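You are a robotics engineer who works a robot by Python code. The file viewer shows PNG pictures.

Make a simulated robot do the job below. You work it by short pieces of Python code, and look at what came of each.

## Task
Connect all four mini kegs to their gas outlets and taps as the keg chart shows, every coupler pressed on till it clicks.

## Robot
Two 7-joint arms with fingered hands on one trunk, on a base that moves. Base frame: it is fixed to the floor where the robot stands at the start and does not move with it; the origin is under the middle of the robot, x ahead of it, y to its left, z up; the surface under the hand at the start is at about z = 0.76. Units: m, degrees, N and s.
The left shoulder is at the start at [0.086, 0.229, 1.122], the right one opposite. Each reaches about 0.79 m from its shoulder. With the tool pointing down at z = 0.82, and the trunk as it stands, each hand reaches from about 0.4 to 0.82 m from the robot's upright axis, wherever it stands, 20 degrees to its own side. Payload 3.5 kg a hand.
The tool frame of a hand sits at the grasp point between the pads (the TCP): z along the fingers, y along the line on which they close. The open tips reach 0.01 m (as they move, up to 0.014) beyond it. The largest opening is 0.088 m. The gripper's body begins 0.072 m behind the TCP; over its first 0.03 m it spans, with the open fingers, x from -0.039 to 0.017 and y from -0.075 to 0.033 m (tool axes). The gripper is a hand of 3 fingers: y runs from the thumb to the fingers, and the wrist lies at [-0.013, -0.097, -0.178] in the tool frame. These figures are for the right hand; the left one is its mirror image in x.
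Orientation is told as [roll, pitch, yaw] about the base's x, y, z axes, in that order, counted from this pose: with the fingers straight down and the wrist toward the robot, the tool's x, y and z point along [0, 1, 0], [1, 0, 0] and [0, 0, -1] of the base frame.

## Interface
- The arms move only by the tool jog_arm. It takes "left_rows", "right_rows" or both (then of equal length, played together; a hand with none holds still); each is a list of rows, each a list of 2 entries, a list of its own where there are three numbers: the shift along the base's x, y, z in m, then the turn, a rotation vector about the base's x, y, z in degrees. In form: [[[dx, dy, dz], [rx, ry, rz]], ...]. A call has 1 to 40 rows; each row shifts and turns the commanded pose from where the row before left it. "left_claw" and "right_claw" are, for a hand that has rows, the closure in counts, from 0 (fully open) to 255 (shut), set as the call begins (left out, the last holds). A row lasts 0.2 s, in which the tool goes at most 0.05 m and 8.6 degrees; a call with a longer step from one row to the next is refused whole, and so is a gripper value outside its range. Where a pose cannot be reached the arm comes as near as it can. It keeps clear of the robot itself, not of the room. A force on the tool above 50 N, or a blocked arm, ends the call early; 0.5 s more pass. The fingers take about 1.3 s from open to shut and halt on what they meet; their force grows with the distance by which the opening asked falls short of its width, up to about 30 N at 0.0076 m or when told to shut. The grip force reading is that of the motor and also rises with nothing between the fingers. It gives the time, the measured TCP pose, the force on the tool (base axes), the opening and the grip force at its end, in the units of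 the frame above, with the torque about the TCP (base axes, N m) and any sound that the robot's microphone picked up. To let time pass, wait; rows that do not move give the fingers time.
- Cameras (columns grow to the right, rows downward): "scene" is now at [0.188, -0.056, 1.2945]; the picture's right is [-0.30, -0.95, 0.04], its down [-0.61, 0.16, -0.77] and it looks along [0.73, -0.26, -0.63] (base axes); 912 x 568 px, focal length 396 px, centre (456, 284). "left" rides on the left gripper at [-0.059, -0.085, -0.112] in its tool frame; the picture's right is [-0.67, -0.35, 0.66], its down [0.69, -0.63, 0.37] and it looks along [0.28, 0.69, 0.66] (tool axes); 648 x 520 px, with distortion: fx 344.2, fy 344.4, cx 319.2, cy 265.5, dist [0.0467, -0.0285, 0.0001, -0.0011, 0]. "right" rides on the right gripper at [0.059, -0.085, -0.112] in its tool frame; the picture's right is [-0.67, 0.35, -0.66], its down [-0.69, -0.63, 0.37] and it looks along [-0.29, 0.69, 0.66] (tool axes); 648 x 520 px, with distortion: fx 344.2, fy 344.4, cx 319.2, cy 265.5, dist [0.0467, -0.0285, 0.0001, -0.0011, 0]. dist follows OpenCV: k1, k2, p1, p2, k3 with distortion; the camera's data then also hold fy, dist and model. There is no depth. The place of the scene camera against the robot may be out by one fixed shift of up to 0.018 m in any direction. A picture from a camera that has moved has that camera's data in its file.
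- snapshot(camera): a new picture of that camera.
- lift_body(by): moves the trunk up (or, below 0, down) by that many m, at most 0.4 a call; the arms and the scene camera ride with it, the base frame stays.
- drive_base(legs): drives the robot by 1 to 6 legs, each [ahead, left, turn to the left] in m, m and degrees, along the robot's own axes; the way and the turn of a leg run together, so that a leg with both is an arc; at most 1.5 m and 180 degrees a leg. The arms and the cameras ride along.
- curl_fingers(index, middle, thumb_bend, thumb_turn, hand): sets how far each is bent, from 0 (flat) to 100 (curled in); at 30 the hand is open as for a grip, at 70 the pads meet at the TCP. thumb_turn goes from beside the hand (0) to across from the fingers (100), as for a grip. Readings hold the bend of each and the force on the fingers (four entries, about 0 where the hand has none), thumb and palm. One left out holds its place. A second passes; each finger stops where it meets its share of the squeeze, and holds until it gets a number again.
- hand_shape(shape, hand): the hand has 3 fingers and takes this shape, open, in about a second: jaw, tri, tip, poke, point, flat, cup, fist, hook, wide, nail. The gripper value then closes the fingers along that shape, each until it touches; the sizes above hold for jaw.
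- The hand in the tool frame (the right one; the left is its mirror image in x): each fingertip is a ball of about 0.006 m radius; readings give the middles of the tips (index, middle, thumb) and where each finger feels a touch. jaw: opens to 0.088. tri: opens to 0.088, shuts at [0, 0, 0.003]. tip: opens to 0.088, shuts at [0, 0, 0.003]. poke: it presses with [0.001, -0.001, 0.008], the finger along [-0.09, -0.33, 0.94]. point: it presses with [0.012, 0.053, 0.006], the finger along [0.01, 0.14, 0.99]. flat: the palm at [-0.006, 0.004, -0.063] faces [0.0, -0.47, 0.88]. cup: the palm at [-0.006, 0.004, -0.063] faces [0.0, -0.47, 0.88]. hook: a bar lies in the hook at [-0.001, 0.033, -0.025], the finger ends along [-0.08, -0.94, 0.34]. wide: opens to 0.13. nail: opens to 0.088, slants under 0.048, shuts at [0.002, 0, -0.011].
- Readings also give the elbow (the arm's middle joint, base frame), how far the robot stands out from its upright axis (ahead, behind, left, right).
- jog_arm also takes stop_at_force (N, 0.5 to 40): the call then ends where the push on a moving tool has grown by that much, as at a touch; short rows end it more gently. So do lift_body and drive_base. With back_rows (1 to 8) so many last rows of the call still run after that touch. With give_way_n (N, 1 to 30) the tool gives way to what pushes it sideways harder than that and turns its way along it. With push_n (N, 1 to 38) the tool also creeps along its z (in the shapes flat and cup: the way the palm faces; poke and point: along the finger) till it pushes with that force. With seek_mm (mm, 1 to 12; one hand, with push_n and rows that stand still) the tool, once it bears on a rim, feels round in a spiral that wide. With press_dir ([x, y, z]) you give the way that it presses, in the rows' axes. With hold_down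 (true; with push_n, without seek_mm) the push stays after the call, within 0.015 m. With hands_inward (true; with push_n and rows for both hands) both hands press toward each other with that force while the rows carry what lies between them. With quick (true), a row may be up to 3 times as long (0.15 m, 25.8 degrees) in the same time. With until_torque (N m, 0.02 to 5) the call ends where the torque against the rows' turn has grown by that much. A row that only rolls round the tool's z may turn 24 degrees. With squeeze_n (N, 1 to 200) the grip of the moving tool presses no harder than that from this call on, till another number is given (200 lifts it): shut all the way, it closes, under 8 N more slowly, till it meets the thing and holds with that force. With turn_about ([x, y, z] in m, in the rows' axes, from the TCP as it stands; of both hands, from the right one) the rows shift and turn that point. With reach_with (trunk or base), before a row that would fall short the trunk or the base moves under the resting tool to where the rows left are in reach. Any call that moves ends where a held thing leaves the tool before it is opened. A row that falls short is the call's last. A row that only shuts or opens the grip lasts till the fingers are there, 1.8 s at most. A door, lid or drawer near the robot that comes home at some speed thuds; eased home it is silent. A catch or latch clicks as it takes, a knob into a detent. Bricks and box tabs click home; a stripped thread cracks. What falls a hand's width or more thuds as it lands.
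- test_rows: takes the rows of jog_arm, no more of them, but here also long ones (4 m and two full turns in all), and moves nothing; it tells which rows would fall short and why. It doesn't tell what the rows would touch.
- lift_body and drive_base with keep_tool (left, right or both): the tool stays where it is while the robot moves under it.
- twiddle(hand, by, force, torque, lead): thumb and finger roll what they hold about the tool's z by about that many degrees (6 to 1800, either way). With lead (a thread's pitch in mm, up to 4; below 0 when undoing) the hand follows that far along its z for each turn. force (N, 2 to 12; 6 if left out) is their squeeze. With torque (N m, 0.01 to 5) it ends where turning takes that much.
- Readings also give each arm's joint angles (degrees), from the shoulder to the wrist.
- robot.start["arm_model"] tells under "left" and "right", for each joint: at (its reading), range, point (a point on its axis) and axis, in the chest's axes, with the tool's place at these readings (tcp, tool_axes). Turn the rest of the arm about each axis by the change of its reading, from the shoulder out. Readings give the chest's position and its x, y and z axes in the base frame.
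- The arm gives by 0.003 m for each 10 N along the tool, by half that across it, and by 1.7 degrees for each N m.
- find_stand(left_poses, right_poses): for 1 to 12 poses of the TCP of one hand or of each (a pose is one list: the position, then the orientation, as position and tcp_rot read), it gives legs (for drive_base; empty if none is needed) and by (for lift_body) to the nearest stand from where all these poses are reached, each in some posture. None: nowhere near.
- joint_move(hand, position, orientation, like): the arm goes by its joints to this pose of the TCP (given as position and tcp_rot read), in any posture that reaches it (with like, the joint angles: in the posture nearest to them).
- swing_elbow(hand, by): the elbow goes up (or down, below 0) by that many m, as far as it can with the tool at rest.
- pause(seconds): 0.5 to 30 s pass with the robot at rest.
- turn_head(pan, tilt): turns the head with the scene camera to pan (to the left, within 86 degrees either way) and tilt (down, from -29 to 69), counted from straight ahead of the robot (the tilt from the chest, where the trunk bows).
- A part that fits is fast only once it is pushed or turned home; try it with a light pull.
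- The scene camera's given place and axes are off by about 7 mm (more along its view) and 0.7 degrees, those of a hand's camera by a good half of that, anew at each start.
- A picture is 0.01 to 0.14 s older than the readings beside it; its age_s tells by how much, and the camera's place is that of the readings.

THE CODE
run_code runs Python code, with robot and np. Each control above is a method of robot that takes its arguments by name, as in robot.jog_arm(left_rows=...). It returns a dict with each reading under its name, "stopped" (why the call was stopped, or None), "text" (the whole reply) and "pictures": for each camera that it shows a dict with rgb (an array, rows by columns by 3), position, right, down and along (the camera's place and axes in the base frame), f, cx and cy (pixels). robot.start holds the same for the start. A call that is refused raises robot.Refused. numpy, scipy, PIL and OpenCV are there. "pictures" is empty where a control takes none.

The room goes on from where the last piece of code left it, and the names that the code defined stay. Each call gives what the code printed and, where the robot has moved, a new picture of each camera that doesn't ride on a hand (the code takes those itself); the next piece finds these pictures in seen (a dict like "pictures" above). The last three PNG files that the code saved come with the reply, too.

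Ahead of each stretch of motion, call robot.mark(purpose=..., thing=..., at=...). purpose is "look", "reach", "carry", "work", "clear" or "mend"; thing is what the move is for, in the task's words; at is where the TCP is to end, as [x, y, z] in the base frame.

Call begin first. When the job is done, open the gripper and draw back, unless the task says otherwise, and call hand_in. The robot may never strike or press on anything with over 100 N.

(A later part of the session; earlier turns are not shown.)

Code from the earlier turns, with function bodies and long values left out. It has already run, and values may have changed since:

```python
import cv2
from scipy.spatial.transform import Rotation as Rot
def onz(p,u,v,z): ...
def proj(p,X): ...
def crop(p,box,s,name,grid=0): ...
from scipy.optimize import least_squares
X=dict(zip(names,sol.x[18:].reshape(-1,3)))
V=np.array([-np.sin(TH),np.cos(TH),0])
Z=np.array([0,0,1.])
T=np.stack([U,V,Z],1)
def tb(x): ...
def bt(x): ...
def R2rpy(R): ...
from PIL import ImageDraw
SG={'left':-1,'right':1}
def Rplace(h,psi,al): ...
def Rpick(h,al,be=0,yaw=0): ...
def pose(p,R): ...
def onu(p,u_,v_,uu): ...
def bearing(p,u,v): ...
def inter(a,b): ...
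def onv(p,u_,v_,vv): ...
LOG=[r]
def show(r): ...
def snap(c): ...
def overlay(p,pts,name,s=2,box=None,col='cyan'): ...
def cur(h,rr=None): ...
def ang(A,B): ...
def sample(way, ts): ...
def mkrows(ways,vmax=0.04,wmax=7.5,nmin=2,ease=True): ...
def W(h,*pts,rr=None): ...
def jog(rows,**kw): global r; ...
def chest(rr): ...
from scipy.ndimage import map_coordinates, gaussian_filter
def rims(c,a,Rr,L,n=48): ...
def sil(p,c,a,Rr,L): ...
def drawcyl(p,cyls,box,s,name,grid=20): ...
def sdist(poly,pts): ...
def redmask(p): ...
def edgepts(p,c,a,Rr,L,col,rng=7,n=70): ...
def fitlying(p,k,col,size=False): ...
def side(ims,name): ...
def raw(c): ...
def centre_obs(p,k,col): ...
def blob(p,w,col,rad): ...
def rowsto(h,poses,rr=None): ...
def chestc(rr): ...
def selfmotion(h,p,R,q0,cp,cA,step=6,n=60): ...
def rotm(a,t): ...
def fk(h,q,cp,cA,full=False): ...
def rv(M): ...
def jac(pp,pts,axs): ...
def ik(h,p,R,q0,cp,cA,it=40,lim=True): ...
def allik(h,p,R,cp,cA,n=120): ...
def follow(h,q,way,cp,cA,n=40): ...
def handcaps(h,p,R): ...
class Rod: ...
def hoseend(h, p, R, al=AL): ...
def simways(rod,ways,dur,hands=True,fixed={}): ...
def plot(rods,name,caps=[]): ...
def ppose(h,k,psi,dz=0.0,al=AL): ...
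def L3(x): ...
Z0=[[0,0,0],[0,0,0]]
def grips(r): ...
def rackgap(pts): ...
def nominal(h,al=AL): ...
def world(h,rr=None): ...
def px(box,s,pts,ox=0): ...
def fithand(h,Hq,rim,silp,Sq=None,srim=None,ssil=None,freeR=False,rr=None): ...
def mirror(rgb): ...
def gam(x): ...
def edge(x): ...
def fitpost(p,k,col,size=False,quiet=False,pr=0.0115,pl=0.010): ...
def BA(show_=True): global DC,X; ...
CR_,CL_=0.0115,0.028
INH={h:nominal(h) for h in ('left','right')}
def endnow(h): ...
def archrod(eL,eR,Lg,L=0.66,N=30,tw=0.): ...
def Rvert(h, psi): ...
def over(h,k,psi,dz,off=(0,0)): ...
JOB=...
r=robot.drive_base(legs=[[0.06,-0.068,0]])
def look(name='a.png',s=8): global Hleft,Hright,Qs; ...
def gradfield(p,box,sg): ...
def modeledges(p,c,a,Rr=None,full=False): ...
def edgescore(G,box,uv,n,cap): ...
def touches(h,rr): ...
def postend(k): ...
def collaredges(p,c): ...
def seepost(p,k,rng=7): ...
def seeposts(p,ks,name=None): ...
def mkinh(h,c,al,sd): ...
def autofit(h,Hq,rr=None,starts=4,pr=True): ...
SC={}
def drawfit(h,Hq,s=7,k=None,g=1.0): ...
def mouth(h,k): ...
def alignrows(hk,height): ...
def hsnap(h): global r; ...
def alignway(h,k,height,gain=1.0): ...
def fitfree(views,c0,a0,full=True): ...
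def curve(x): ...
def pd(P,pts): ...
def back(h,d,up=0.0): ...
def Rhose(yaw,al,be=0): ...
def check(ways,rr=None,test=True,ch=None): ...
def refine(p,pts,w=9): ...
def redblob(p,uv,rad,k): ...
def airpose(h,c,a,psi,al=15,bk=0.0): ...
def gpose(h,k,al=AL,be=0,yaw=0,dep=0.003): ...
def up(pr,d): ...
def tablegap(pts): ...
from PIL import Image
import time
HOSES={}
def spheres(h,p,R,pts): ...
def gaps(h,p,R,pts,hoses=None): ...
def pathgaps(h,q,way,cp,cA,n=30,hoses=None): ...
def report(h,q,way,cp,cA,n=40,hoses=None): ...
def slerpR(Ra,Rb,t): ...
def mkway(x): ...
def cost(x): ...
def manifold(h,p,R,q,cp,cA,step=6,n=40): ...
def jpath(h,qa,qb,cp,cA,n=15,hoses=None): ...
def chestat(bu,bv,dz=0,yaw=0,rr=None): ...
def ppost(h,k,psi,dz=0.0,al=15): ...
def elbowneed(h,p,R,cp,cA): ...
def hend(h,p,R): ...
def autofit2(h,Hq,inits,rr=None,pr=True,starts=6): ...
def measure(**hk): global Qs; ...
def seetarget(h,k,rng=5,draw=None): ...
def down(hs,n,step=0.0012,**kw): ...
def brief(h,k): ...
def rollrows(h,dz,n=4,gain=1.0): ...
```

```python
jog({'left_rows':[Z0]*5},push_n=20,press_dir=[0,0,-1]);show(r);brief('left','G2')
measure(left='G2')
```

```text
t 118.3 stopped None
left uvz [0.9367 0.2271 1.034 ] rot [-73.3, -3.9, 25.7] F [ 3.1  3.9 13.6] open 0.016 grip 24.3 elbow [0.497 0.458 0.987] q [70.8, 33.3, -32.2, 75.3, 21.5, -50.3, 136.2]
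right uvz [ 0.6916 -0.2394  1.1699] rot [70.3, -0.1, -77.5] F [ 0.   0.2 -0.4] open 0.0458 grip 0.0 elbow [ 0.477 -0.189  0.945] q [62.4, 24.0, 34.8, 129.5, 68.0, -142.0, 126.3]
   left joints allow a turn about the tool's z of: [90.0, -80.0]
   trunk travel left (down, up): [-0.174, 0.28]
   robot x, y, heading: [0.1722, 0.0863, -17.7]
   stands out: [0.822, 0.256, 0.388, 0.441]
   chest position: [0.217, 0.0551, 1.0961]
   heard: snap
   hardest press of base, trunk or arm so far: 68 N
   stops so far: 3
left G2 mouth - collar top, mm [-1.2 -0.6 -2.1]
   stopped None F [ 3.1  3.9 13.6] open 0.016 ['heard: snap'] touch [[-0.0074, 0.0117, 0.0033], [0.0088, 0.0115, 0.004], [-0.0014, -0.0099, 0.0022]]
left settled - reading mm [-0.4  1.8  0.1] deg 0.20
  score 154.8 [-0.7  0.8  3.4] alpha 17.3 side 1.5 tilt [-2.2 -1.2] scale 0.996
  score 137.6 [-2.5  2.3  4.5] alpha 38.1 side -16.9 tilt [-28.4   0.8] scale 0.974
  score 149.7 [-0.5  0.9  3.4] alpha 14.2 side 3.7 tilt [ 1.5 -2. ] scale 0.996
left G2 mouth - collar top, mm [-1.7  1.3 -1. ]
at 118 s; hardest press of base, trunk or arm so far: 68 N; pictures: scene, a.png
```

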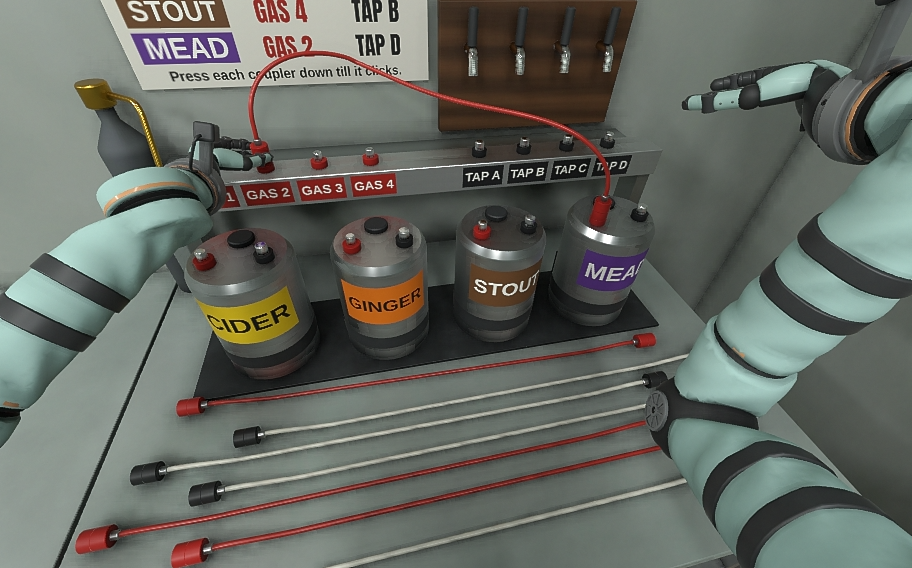

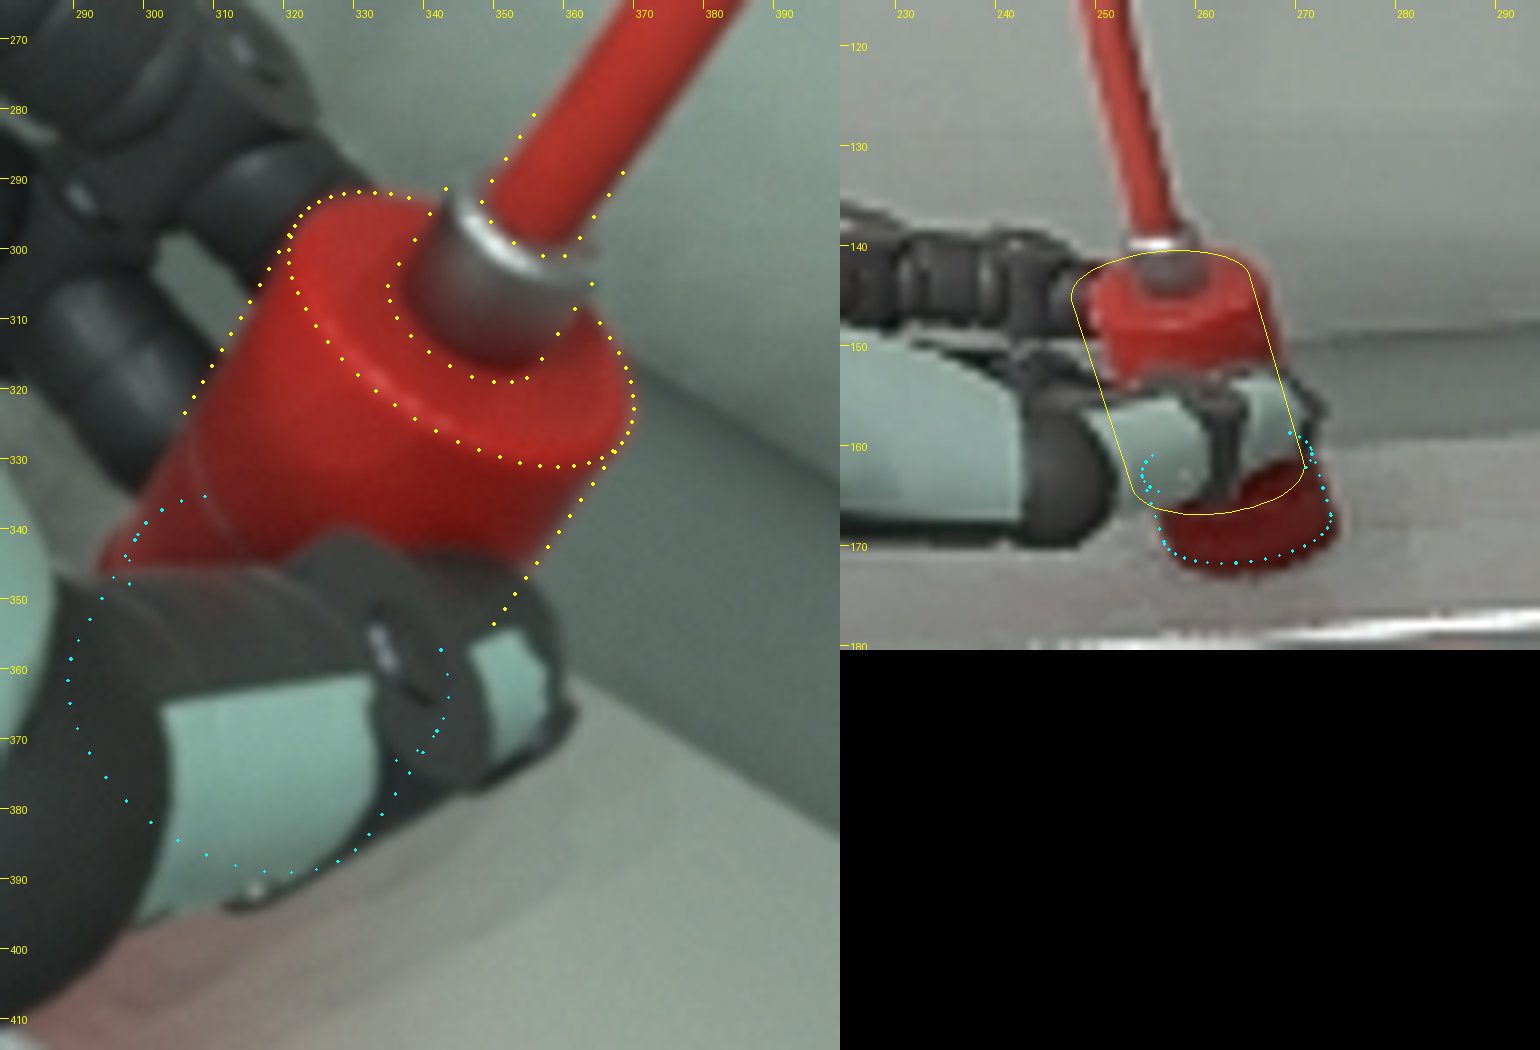

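```python
jog({'left_rows':[[[0,0,0.002],[0,0,0]]]*4+[Z0]*2});brief('left','G2');print(r['left_mean force'])
```

```text
left G2 mouth - collar top, mm [-0.4  0.5  3.2]
   stopped None F [2.  1.9 6.8] open 0.0163 [] touch [[-0.0029, 0.0115, 0.0031], [0.0098, 0.0109, 0.0046], [0.0015, -0.0103, 0.0019]]
[1.95, 3.16, 3.68]
at 120 s; hardest press of base, trunk or arm so far: 68 N; pictures: scene
```

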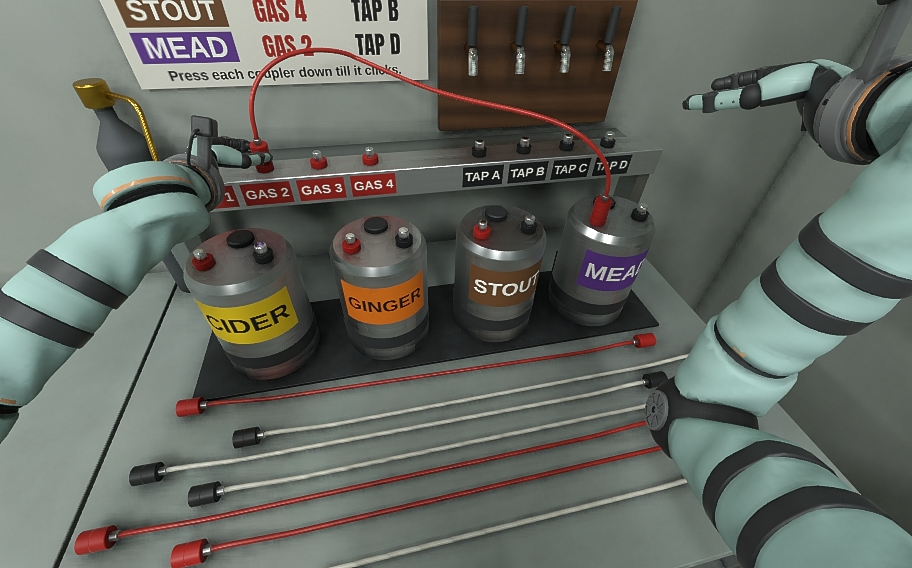

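```python
jog({'left_rows':[[[0,0,0.0015],[0,0,0]]]*3+[Z0]*2});brief('left','G2');print(r['left_mean force'])
measure(left='G2')
```

```text
left G2 mouth - collar top, mm [-0.8  0.1  2.8]
   stopped None F [-0.5  1.6 -1.6] open 0.0163 [] touch [[-0.0026, 0.0104, 0.0029], [0.01, 0.0117, 0.0047], [0.0024, -0.0119, 0.0025]]
[0.06, 0.89, -1.74]
left settled - reading mm [ 1.2 -0.   1.8] deg 0.08
  score 157.4 [ 3.  -0.4  3.1] alpha 17.2 side -1.0 tilt [-3.6 -3.2] scale 0.996
  score 157.4 [ 3.  -0.3  3.1] alpha 17.2 side -1.1 tilt [-3.7 -3.2] scale 0.996
  score 139.4 [1.3 0.7 3.3] alpha -8.3 side 18.4 tilt [26.7 -6.8] scale 0.986
left G2 mouth - collar top, mm [-0.7  1.   1. ]
at 121 s; hardest press of base, trunk or arm so far: 68 N; pictures: scene, a.png
```

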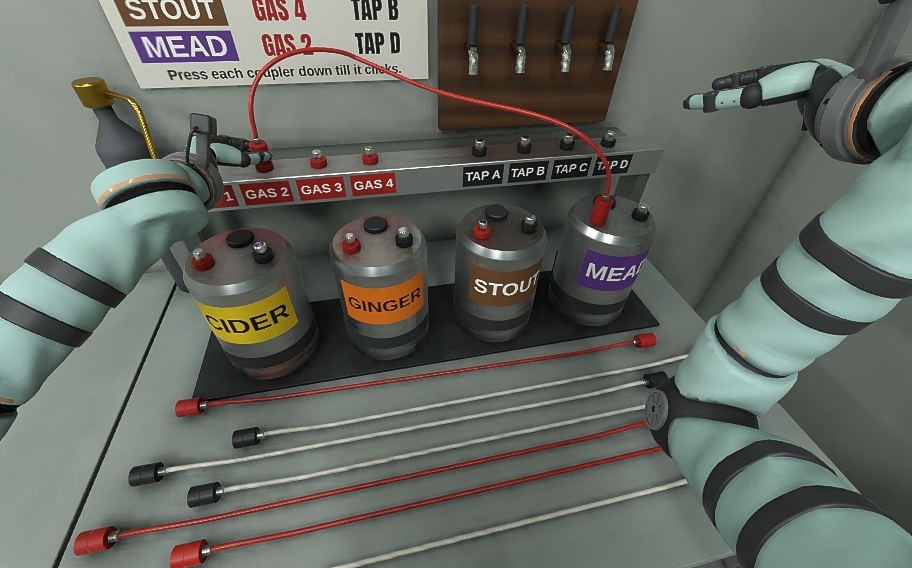

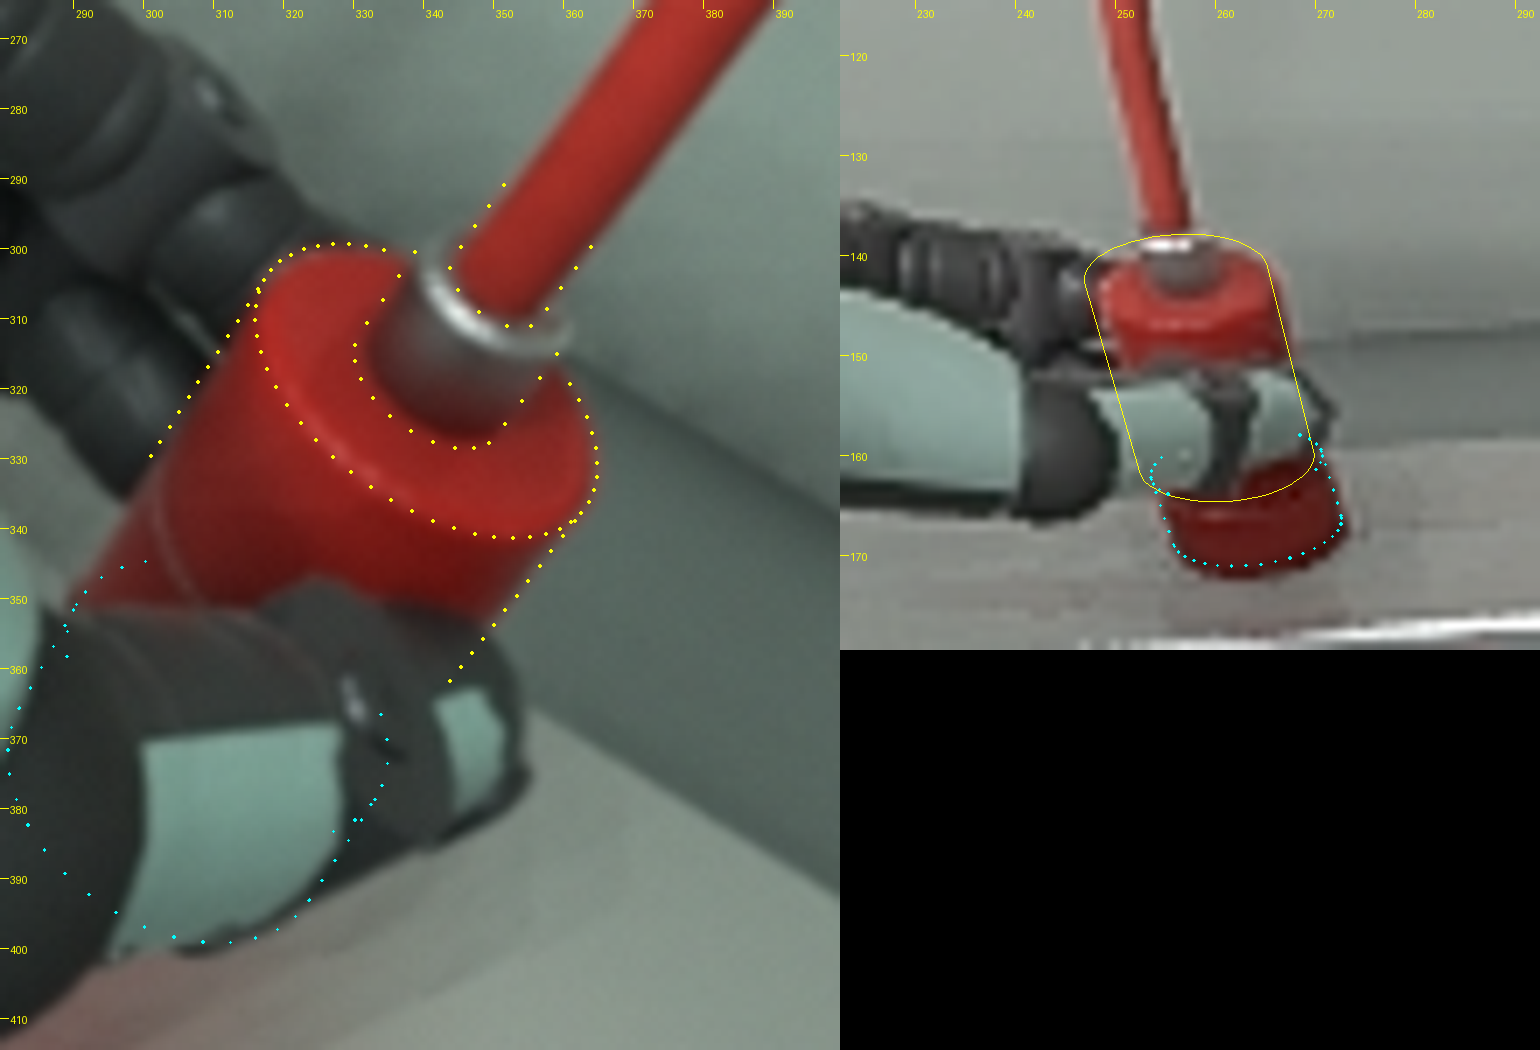

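```python
jog({'left_rows':[[[0,0,0.0015],[0,0,0]]]*2+[Z0]*2});brief('left','G2');print(r['left_mean force'])
if r['left_mean force'][2]<-3:
    w=W('left',(1,*back('left',0.07,0.025)))
    robot.mark(purpose='clear',thing='red coupler on GAS 2',at=L3(w[-1][1]))
    jog({'left_rows':[Z0]*3+mkrows({'left':w},vmax=0.02)['left_rows']},left_claw=130);show(r)
    Hl=hsnap('left');Image.fromarray(Hl['rgb']).resize((1296,1040),Image.BICUBIC).save('a.png')
```

```text
left G2 mouth - collar top, mm [-1.  -0.4  0.9]
   stopped None F [-1.  -0.3 -8.6] open 0.0159 [] touch [[-0.0017, 0.0108, 0.0028], [0.0098, 0.0105, 0.0036], [0.0029, -0.0122, 0.0023]]
[-1.56, 0.41, -8.13]
t 125.5 stopped None
left uvz [0.8887 0.2747 1.0675] rot [-73.0, -3.7, 25.6] F [ 0.6  0.1 -1.2] open 0.0428 grip 0.1 elbow [0.471 0.517 0.984] q [64.3, 42.8, -26.0, 92.9, 32.4, -60.7, 135.4]
right uvz [ 0.691  -0.2403  1.169 ] rot [70.2, -0.1, -77.5] F [ 1.2  0.3 -0.8] open 0.0458 grip 0.0 elbow [ 0.479 -0.19   0.943] q [62.5, 24.0, 34.9, 129.6, 68.2, -142.3, 126.4]
   left joints allow a turn about the tool's z of: [130.0, -110.0]
   trunk travel left (down, up): [-0.174, 0.281]
   robot x, y, heading: [0.1721, 0.0863, -17.7]
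   stands out: [0.781, 0.256, 0.443, 0.441]
   chest position: [0.2183, 0.0538, 1.0954]
   hardest press of base, trunk or arm so far: 68 N
   stops so far: 3
left settled - reading mm [ 0.9  0.8 -0. ] deg 0.14
at 125 s; hardest press of base, trunk or arm so far: 68 N; pictures: scene, a.png
```

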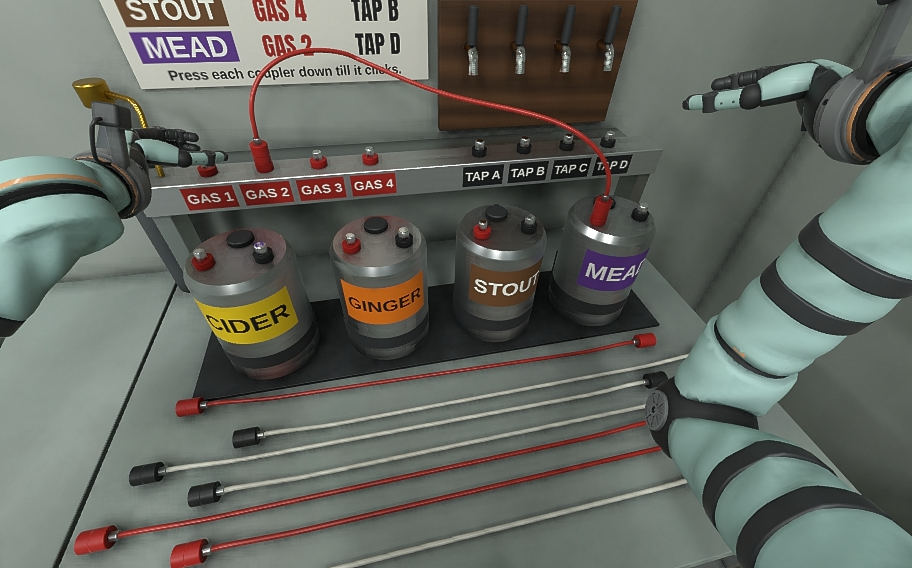

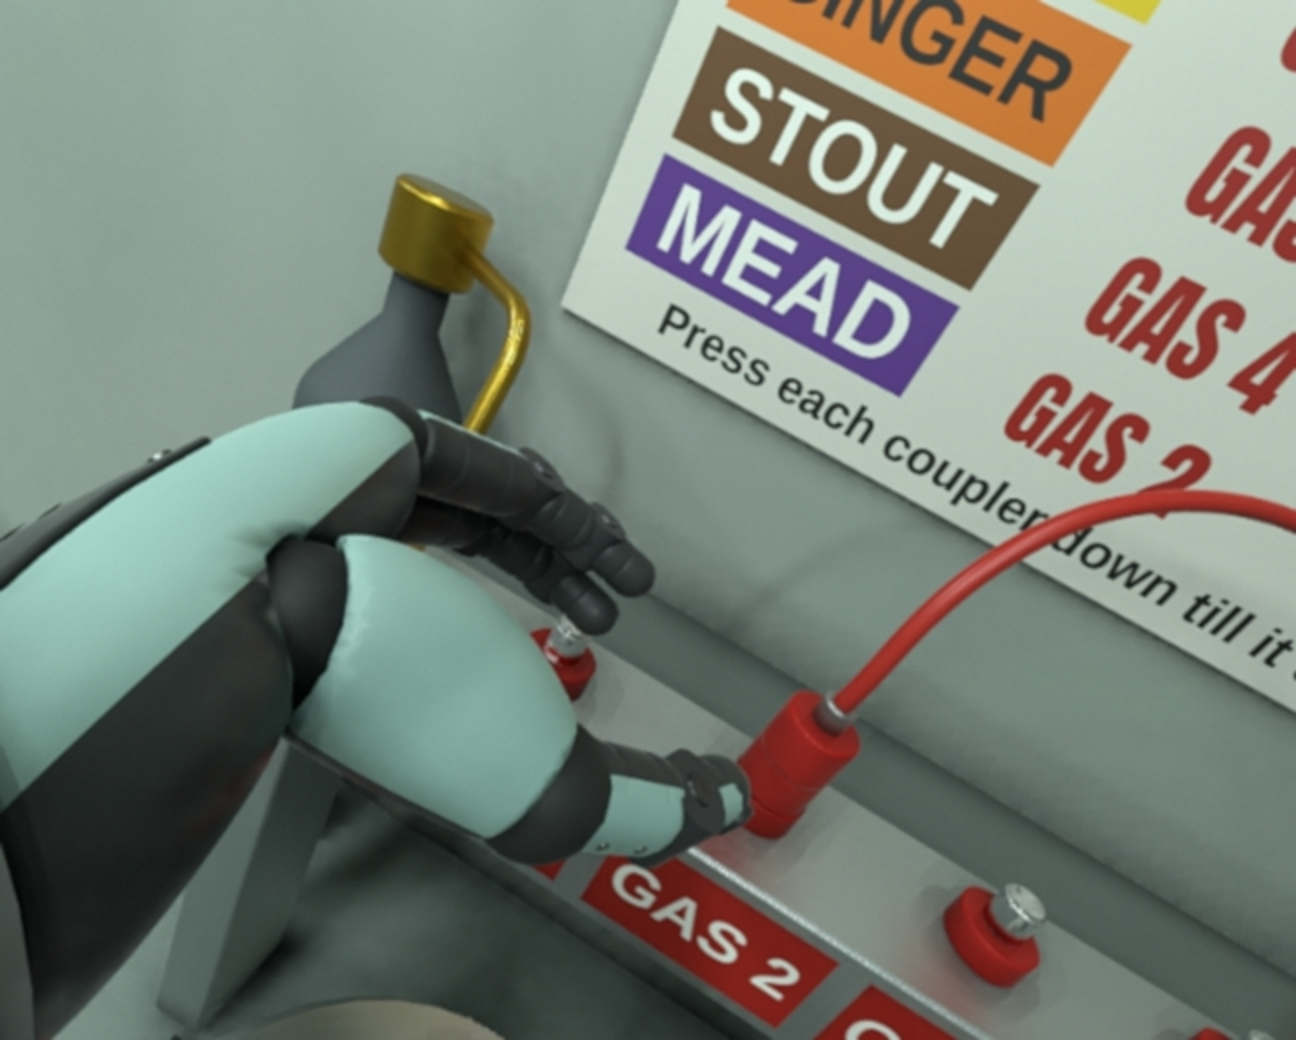

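```python
Hr=hsnap('right');Qs=snap('scene')
def drawhoses(p,hs,s=1.4,g=1.0):
    im=Image.fromarray((255*(p['rgb']/255.)**g).astype(np.uint8));im=im.resize((int(im.width*s),int(im.height*s)),Image.BICUBIC);d=ImageDraw.Draw(im)
    for x in hs:
        P=x@T.T;ok=((P-p['position'])@p['along']>0.25*np.linalg.norm(P-p['position'],axis=1))
        for a,b in (proj(p,P[ok])+.5)*s: d.ellipse([a-2,b-2,a+2,b+2],fill='yellow')
    return im
e0=postend('G2');e1=postend('MR')
rod=archrod((e0[0],np.array([.5,0,.87]),e0[2]),(e1[0],np.array([.5,0,.87]),e1[2]),0.148)
for i in range(150): rod.step(e0,e1,[])
print(np.round(rod.x[::3],3))
side([drawhoses(Qs,[rod.x]),drawhoses(Hr,[rod.x])],'a.png');drawhoses(Hl,[rod.x]).save('b.png')
```

```text
right settled - reading mm [ 2.2  0.9 -0.2] deg 0.10
[[ 0.941  0.226  1.057]
 [ 0.937  0.209  1.118]
 [ 0.925  0.164  1.162]
 [ 0.908  0.105  1.184]
 [ 0.89   0.043  1.189]
 [ 0.872 -0.02   1.184]
 [ 0.853 -0.081  1.171]
 [ 0.835 -0.14   1.15 ]
 [ 0.818 -0.193  1.116]
 [ 0.807 -0.23   1.065]
 [ 0.803 -0.244  1.003]]
at 125 s; hardest press of base, trunk or arm so far: 68 N; pictures: b.png
```

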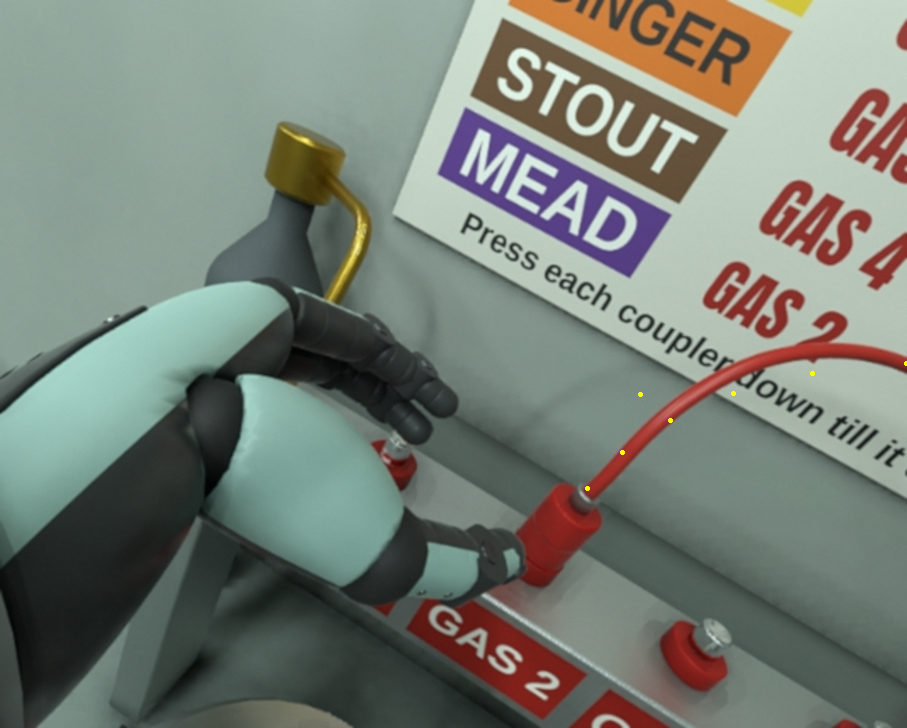

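```python
from scipy.ndimage import distance_transform_edt
from scipy.interpolate import CubicSpline
def hosemask(p,col):
    f=p['rgb'].astype(float)
    if col=='red': return (f[...,0]>1.7*f[...,1]+8)&(f[...,0]>70)
    g=f.mean(2);return (g-cv2.medianBlur(g.astype(np.uint8),15)>14)&(f[...,0]>f[...,2])
def fithose(x0,views,col,e0,e1,L=0.66,nk=7):
    s=np.linspace(0,1,nk+2);K0=np.stack([np.interp(s,np.linspace(0,1,len(x0)),x0[:,i]) for i in range(3)],1);tt=np.linspace(0,1,61)
    D=[distance_transform_edt(~hosemask(p,col)) for p in views]
    def mk(x): return CubicSpline(s,np.vstack([e0[0],K0[1:-1]+x.reshape(-1,3)/100,e1[0]]),bc_type=((1,e0[1]*L),(1,-e1[1]*L)))(tt)
    def f(x):
        c=mk(x);P=c@T.T;o=[]
        for p,d in zip(views,D):
            uv=proj(p,P);H_,W_=d.shape;ok=(uv[:,0]>0)&(uv[:,0]<W_-1)&(uv[:,1]>0)&(uv[:,1]<H_-1)&((P-p['position'])@p['along']>0.45*np.linalg.norm(P-p['position'],axis=1))
            o.append(np.where(ok,map_coordinates(d,[uv[:,1].clip(0,H_-1),uv[:,0].clip(0,W_-1)],order=1),0))
        ds=np.linalg.norm(np.diff(c,axis=0),axis=1)
        return np.concatenate(o+[(ds-L/60)*1500,np.diff(c,3,axis=0).ravel()*3000])
    x=np.zeros(3*nk)
    for fs in (30,8,2):
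        x=least_squares(f,x,loss='cauchy',f_scale=fs,jac=lambda x:(lambda f0:np.array([(f(x+0.05*e)-f0)/0.05 for e in np.eye(len(x))]).T)(f(x)),max_nfev=40).x
    return mk(x)
side([drawhoses(Qs,[]),drawhoses(Hr,[])],'b.png')
x0=rod.x.copy();s_=np.sin(np.linspace(0,np.pi,31));x0[:,0]+=0.07*s_**2;x0[:,2]-=0.03*s_**2
xb=fithose(x0,[Qs,Hr,Hl],'red',e0,e1);print(np.round(xb[::5],3))
side([drawhoses(Qs,[xb],1),drawhoses(Hr,[xb],1),drawhoses(Hl,[xb],1)],'a.png')
```

```text
[[ 0.941  0.226  1.057]
 [ 0.952  0.213  1.108]
 [ 0.977  0.179  1.141]
 [ 1.001  0.131  1.149]
 [ 1.006  0.078  1.137]
 [ 0.99   0.029  1.118]
 [ 0.958 -0.014  1.105]
 [ 0.921 -0.054  1.101]
 [ 0.884 -0.095  1.101]
 [ 0.853 -0.14   1.099]
 [ 0.83  -0.189  1.086]
 [ 0.812 -0.228  1.053]
 [ 0.803 -0.244  1.003]]
at 125 s; hardest press of base, trunk or arm so far: 68 N; pictures: none, as the robot has not moved
```

```python
side([drawhoses(Qs,[xb],1),drawhoses(Hr,[xb],1),drawhoses(Hl,[xb],1)],'c.png')
```

```text
at 125 s; hardest press of base, trunk or arm so far: 68 N; pictures: none, as the robot has not moved
```

```python
side([drawhoses(Qs,[xb],1),drawhoses(Hr,[xb],1)],'a.png');drawhoses(Hl,[xb],1).save('b.png')
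```

```text
at 125 s; hardest press of base, trunk or arm so far: 68 N; pictures: a.png, b.png
```

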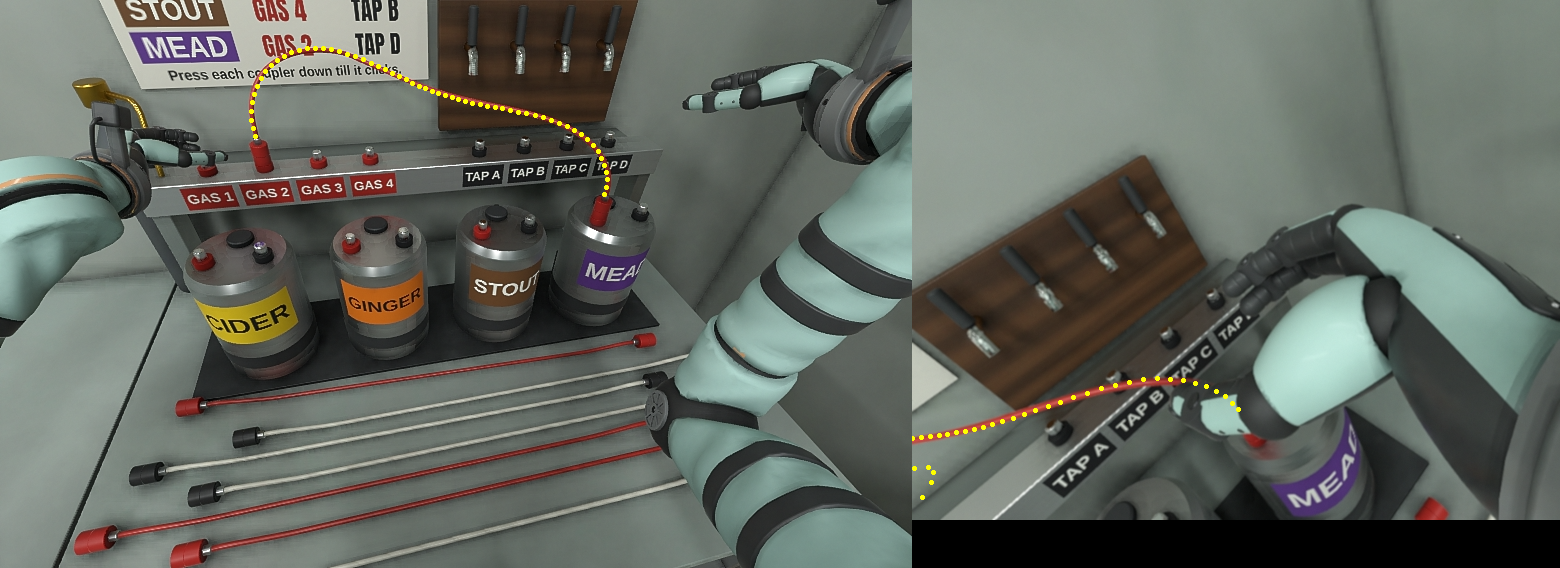

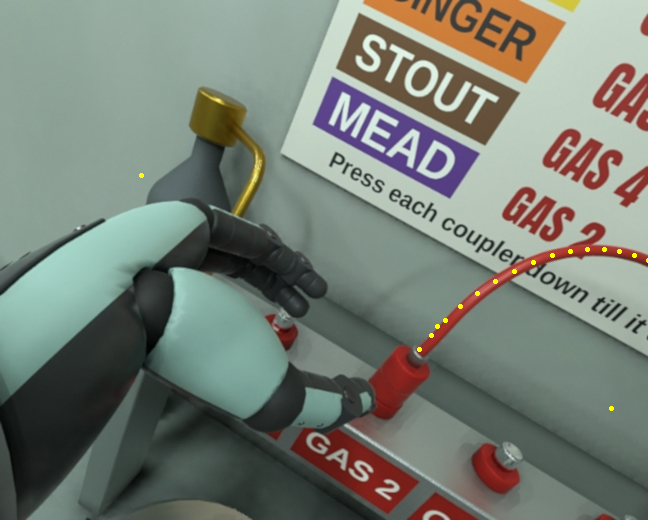

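```python
HOSES['b']=xb
robot.mark(purpose='reach',thing='second red gas line',at=L3(gpose('left','L3')[0]))
r=robot.lift_body(by=0.10,keep_tool='both');LOG.append(r);show(r);print(r['chest axes'])
cp,cA=chestc(r)
for bv in (0.2,0.135,0.07,0.0):
    c_,A_=chestat(0.14,bv,0)
    print('bv',bv,{j:[int(elbowneed(h,*ppost(h,k,psi),c_,A_)) for h,(k,psi) in zip(('left','right'),JOB[j])] for j in JOB})
    print('      picks',{n:[int(elbowneed(h,*gpose(h,h[0].upper()+str(n)),c_,A_)) for h in ('left','right')] for n in range(2,9)})
```

```text
t 127.7 stopped None
left uvz [0.8889 0.2768 1.0671] rot [-72.9, -3.8, 25.4] F [ 0.5  0.4 -0.8] open 0.0428 grip 0.1 elbow [0.429 0.489 1.056] q [53.8, 35.0, -32.7, 77.2, 14.8, -40.2, 136.3]
right uvz [ 0.6911 -0.24    1.1666] rot [70.2, 0.2, -77.4] F [ 0.4 -1.  -0.2] open 0.0458 grip 0.1 elbow [ 0.367 -0.174  0.965] q [36.5, 14.5, 30.1, 127.6, 46.5, -105.4, 104.6]
   trunk travel left (down, up): [-0.274, 0.181]
   robot x, y, heading: [0.1721, 0.0863, -17.7]
   stands out: [0.781, 0.256, 0.419, 0.442]
   chest position: [0.1847, 0.0616, 1.2004]
   hardest press of base, trunk or arm so far: 68 N
   stops so far: 3
[[0.9476, -0.3014, -0.1055], [0.3046, 0.9524, 0.0151], [0.0959, -0.0465, 0.9943]]
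bv 0.2 {'b': [45, 77], 'c': [93, 44], 'd': [-83, 94], 'a': [48, 91], 'e': [85, 45], 'f': [-86, 48], 'g': [51, -56], 'h': [-234, -79]}
      picks {2: [123, 105], 3: [113, 92], 4: [113, 102], 5: [103, 81], 6: [100, 87], 7: [86, 56], 8: [77, 63]}
bv 0.135 {'b': [51, 86], 'c': [95, 26], 'd': [21, 95], 'a': [48, 85], 'e': [92, 50], 'f': [-28, 55], 'g': [68, -25], 'h': [-291, -9]}
      picks {2: [125, 114], 3: [118, 102], 4: [113, 109], 5: [107, 92], 6: [101, 94], 7: [92, 72], 8: [79, 74]}
bv 0.07 {'b': [53, 92], 'c': [93, -55], 'd': [42, 94], 'a': [42, 75], 'e': [95, 51], 'f': [42, 57], 'g': [80, 32], 'h': [-109, 40]}
      picks {2: [125, 121], 3: [119, 111], 4: [110, 113], 5: [109, 100], 6: [99, 100], 7: [95, 82], 8: [79, 81]}
bv 0.0 {'b': [50, 95], 'c': [89, -190], 'd': [51, 89], 'a': [27, 60], 'e': [96, 48], 'f': [64, 56], 'g': [89, 43], 'h': [-39, 51]}
      picks {2: [121, 125], 3: [118, 116], 4: [104, 114], 5: [107, 106], 6: [95, 102], 7: [95, 90], 8: [75, 84]}
at 128 s; hardest press of base, trunk or arm so far: 68 N; pictures: scene
```

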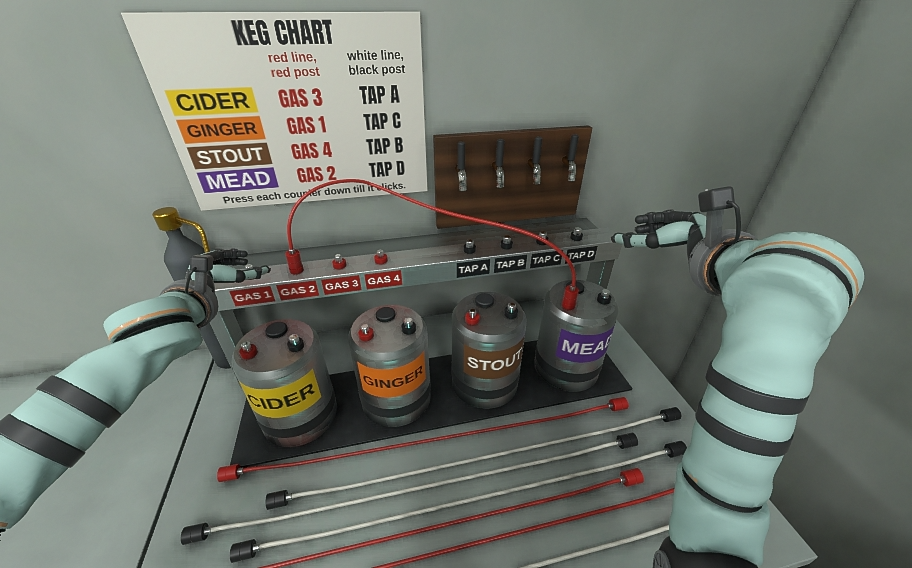

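```python
def nomINH():
    for h in ('left','right'): INH[h]=mkinh(h,[-2.5*SG[h],0,3.3],15,0);SC[h]=1.
nomINH()
def rotv(v,deg): return Rot.from_rotvec(np.array(v)*np.radians(deg)).as_matrix()
def carryway(h,p0,R0,k,psi,lean=15,midpsi=None,mid=None,dz=0.022):
    pe,Re=over(h,k,psi,dz);e=tb(pe);s=tb(p0);sg=-SG[h]
    m=np.array(mid) if mid is not None else np.array([e[0]-0.17,e[1]+sg*0.07,max(e[2]+0.015,1.04)])
    Rm=rotv(V,lean)@Rvert(h,midpsi or psi+8)
    p1=bt([s[0]+0.008,s[1]-sg*0.015,s[2]+0.06]);p2=bt([s[0]+0.35*(m[0]-s[0]),s[1]+0.5*(m[1]-s[1]),s[2]+0.72*(m[2]-s[2])])
    return [(0,p0,R0),(0.14,p1,slerpR(R0,Rm,0.05)),(0.42,p2,slerpR(R0,Rm,0.55)),(0.7,bt(m),Rm),(0.9,pe+T@np.array([-0.025,0,0.014]),slerpR(Rm,Re,0.7)),(1,pe,Re)]
def approachway(h,p0,R0,pg,via=None):
    s=tb(p0);e=tb(pg[0]);m=np.array(via) if via is not None else np.array([min(s[0],0.35*s[0]+0.65*e[0]),0.5*(s[1]+e[1]),0.72*s[2]+0.28*e[2]])
    return [(0,p0,R0),(0.55,bt(m),slerpR(R0,pg[1],0.5)),(1,*pg)]
def cycle(job,n,stand,lean=15,verbose=True,**kw):
    c_,A_=chestat(*stand[:2],0,stand[2]);b0=np.r_[r['robot x, y, heading'][:2],0];Ry=rotv(Z,stand[2]-17.7-r['robot x, y, heading'][2]);out={}
    for h,(k,psi) in zip(('left','right'),JOB[job]):
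        q=np.array(r[h+'_joint angles']);p,R=cur(h);p=bt([*stand[:2],0])+Ry@(p-b0);R=Ry@R
        pk=gpose(h,h[0].upper()+str(n));pg=up(pk,0.07)
        q=report(h,q,approachway(h,p,R,pg),c_,A_,n=25);q=report(h,q,[(0,*pg),(1,*pk)],c_,A_,n=5)
        out[h]=carryway(h,*pk,k,psi,lean);q=report(h,q,out[h],c_,A_,n=35)
    return out
cw=cycle('c',3,(0.145,0.16,7))
```

```text
left end q [  50.   42.  -74.  124.   53. -119.  116.] err 0.000 limit margin [113.  58.  73.  12. 111.  45.  36.] {'table': '0.184@1.00', 'handtable': '0.070@1.00', 'rack': '1.000@0.00', 'keg': '0.095@0.25', 'mani': '0.050@0.00', 'hose': '0.158@0.00'}
left end q [  47.   39.  -81.  114.   40. -106.  113.] err 0.000 limit margin [113.  62.  66.  20. 111.  45.  56.] {'table': '0.122@1.00', 'handtable': '0.000@1.00', 'rack': '1.000@0.00', 'keg': '0.173@0.00', 'mani': '0.329@0.00', 'hose': '0.404@0.00'}
left end q [ 43.  29. -37.  92.   3. -47. 149.] err 0.000 limit margin [ 94.  52.  66.   6. 113.  50.  23.] {'table': '0.122@0.00', 'handtable': '0.000@0.00', 'rack': '1.000@0.00', 'keg': '0.028@1.00', 'mani': '0.088@1.00', 'hose': '0.146@1.00'}
right end q [   3.   12.   54.  113.   55. -100.  -12.] err 0.000 limit margin [69. 35. 91. 12. 71. 31. 67.] {'table': '0.094@0.00', 'handtable': '0.070@1.00', 'rack': '0.107@1.00', 'keg': '0.152@0.79', 'mani': '0.209@0.00', 'hose': '0.097@0.00'}
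right end q [  1.   9.  52. 103.  48. -83. -24.] err 0.000 limit margin [ 67.  32.  93.  31. 109.  64. 148.] {'table': '0.094@1.00', 'handtable': '0.000@1.00', 'rack': '0.107@1.00', 'keg': '0.179@0.00', 'mani': '0.326@0.00', 'hose': '0.269@0.00'}
right end q [ 59.  -5.  12.  60. -14. -38. 106.] err 0.000 limit margin [67.  7. 91.  8. 86. 20. 66.] {'table': '0.059@0.41', 'handtable': '0.000@0.00', 'rack': '0.106@0.03', 'keg': '0.073@1.00', 'mani': '0.032@1.00', 'hose': '0.049@0.97'}
at 128 s; hardest press of base, trunk or arm so far: 68 N; pictures: none, as the robot has not moved
```

```python
def hend(h,p,R):
    c,a=INH[h];return (tb(p+R@(c+a*0.022)),tb(R@a),tb(R[:,1]))
def allcaps(h,p,R):
    pb,Rb=tb(p),T.T@R;m=np.array([SG[h],1,1.]);cam=pb+Rb@(m*[0.059,-0.085,-0.112]);wr_=pb+Rb@(m*[-0.013,-0.097,-0.178])
    return handcaps(h,pb,Rb)+[(cam,cam+Rb@(m*[0.005,-0.005,-0.012]),0.02),(cam,pb+Rb@(m*[0.0,-0.085,-0.135]),0.008),(wr_,wr_+Rb@(m*[0,-0.035,-0.07]),0.045)]
def simcarry(ways,dur=5.,rod=None,settle=50,fixed={},extra=[],keep=5):
    n=int(dur/0.02);ts=np.linspace(0,1,n);ts=0.45*ts+0.55*(1-np.cos(np.pi*ts))/2;S_={h:sample(w,ts) for h,w in ways.items()};S_={h:(P,Rs.as_matrix()) for h,(P,Rs) in S_.items()};tr=[]
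    for i in list(range(n))+[n-1]*settle:
        e={h:fixed.get(h) or hend(h,S_[h][0][i],S_[h][1][i]) for h in ('left','right')}
        if rod is None:
            rod=Rod(e['left'][0],e['right'][0],Lg=0.148,L=0.66);rod.x[:,2]+=0.02*np.sin(np.linspace(0,np.pi,31))
        caps=[c for h in S_ for c in allcaps(h,S_[h][0][i],S_[h][1][i])]
        rod.step(e['left'],e['right'],caps+extra)
        if i%(n//keep)==0 and i>0 and i<n-1: tr.append(rod.x.copy())
    return rod,tr,caps
t0=time.time();ims=[]
for lean in (15,-10):
    ways={h:carryway(h,*gpose(h,h[0].upper()+'3'),k,psi,lean) for h,(k,psi) in zip(('left','right'),JOB['c'])}
    rod,tr,caps=simcarry(ways);print(np.degrees(rod.tw),time.time()-t0)
    ims.append(plot([rod.x,xb]+tr[2:],'/tmp/p.png',caps))
im=Image.new('RGB',(1500,1240));im.paste(ims[0],(0,0));im.paste(ims[1],(0,620));im.save('a.png')
```

```text
54.1635594640316 5.231411933898926
85.02902233310115 9.195563554763794
at 128 s; hardest press of base, trunk or arm so far: 68 N; pictures: p.png, a.png
```

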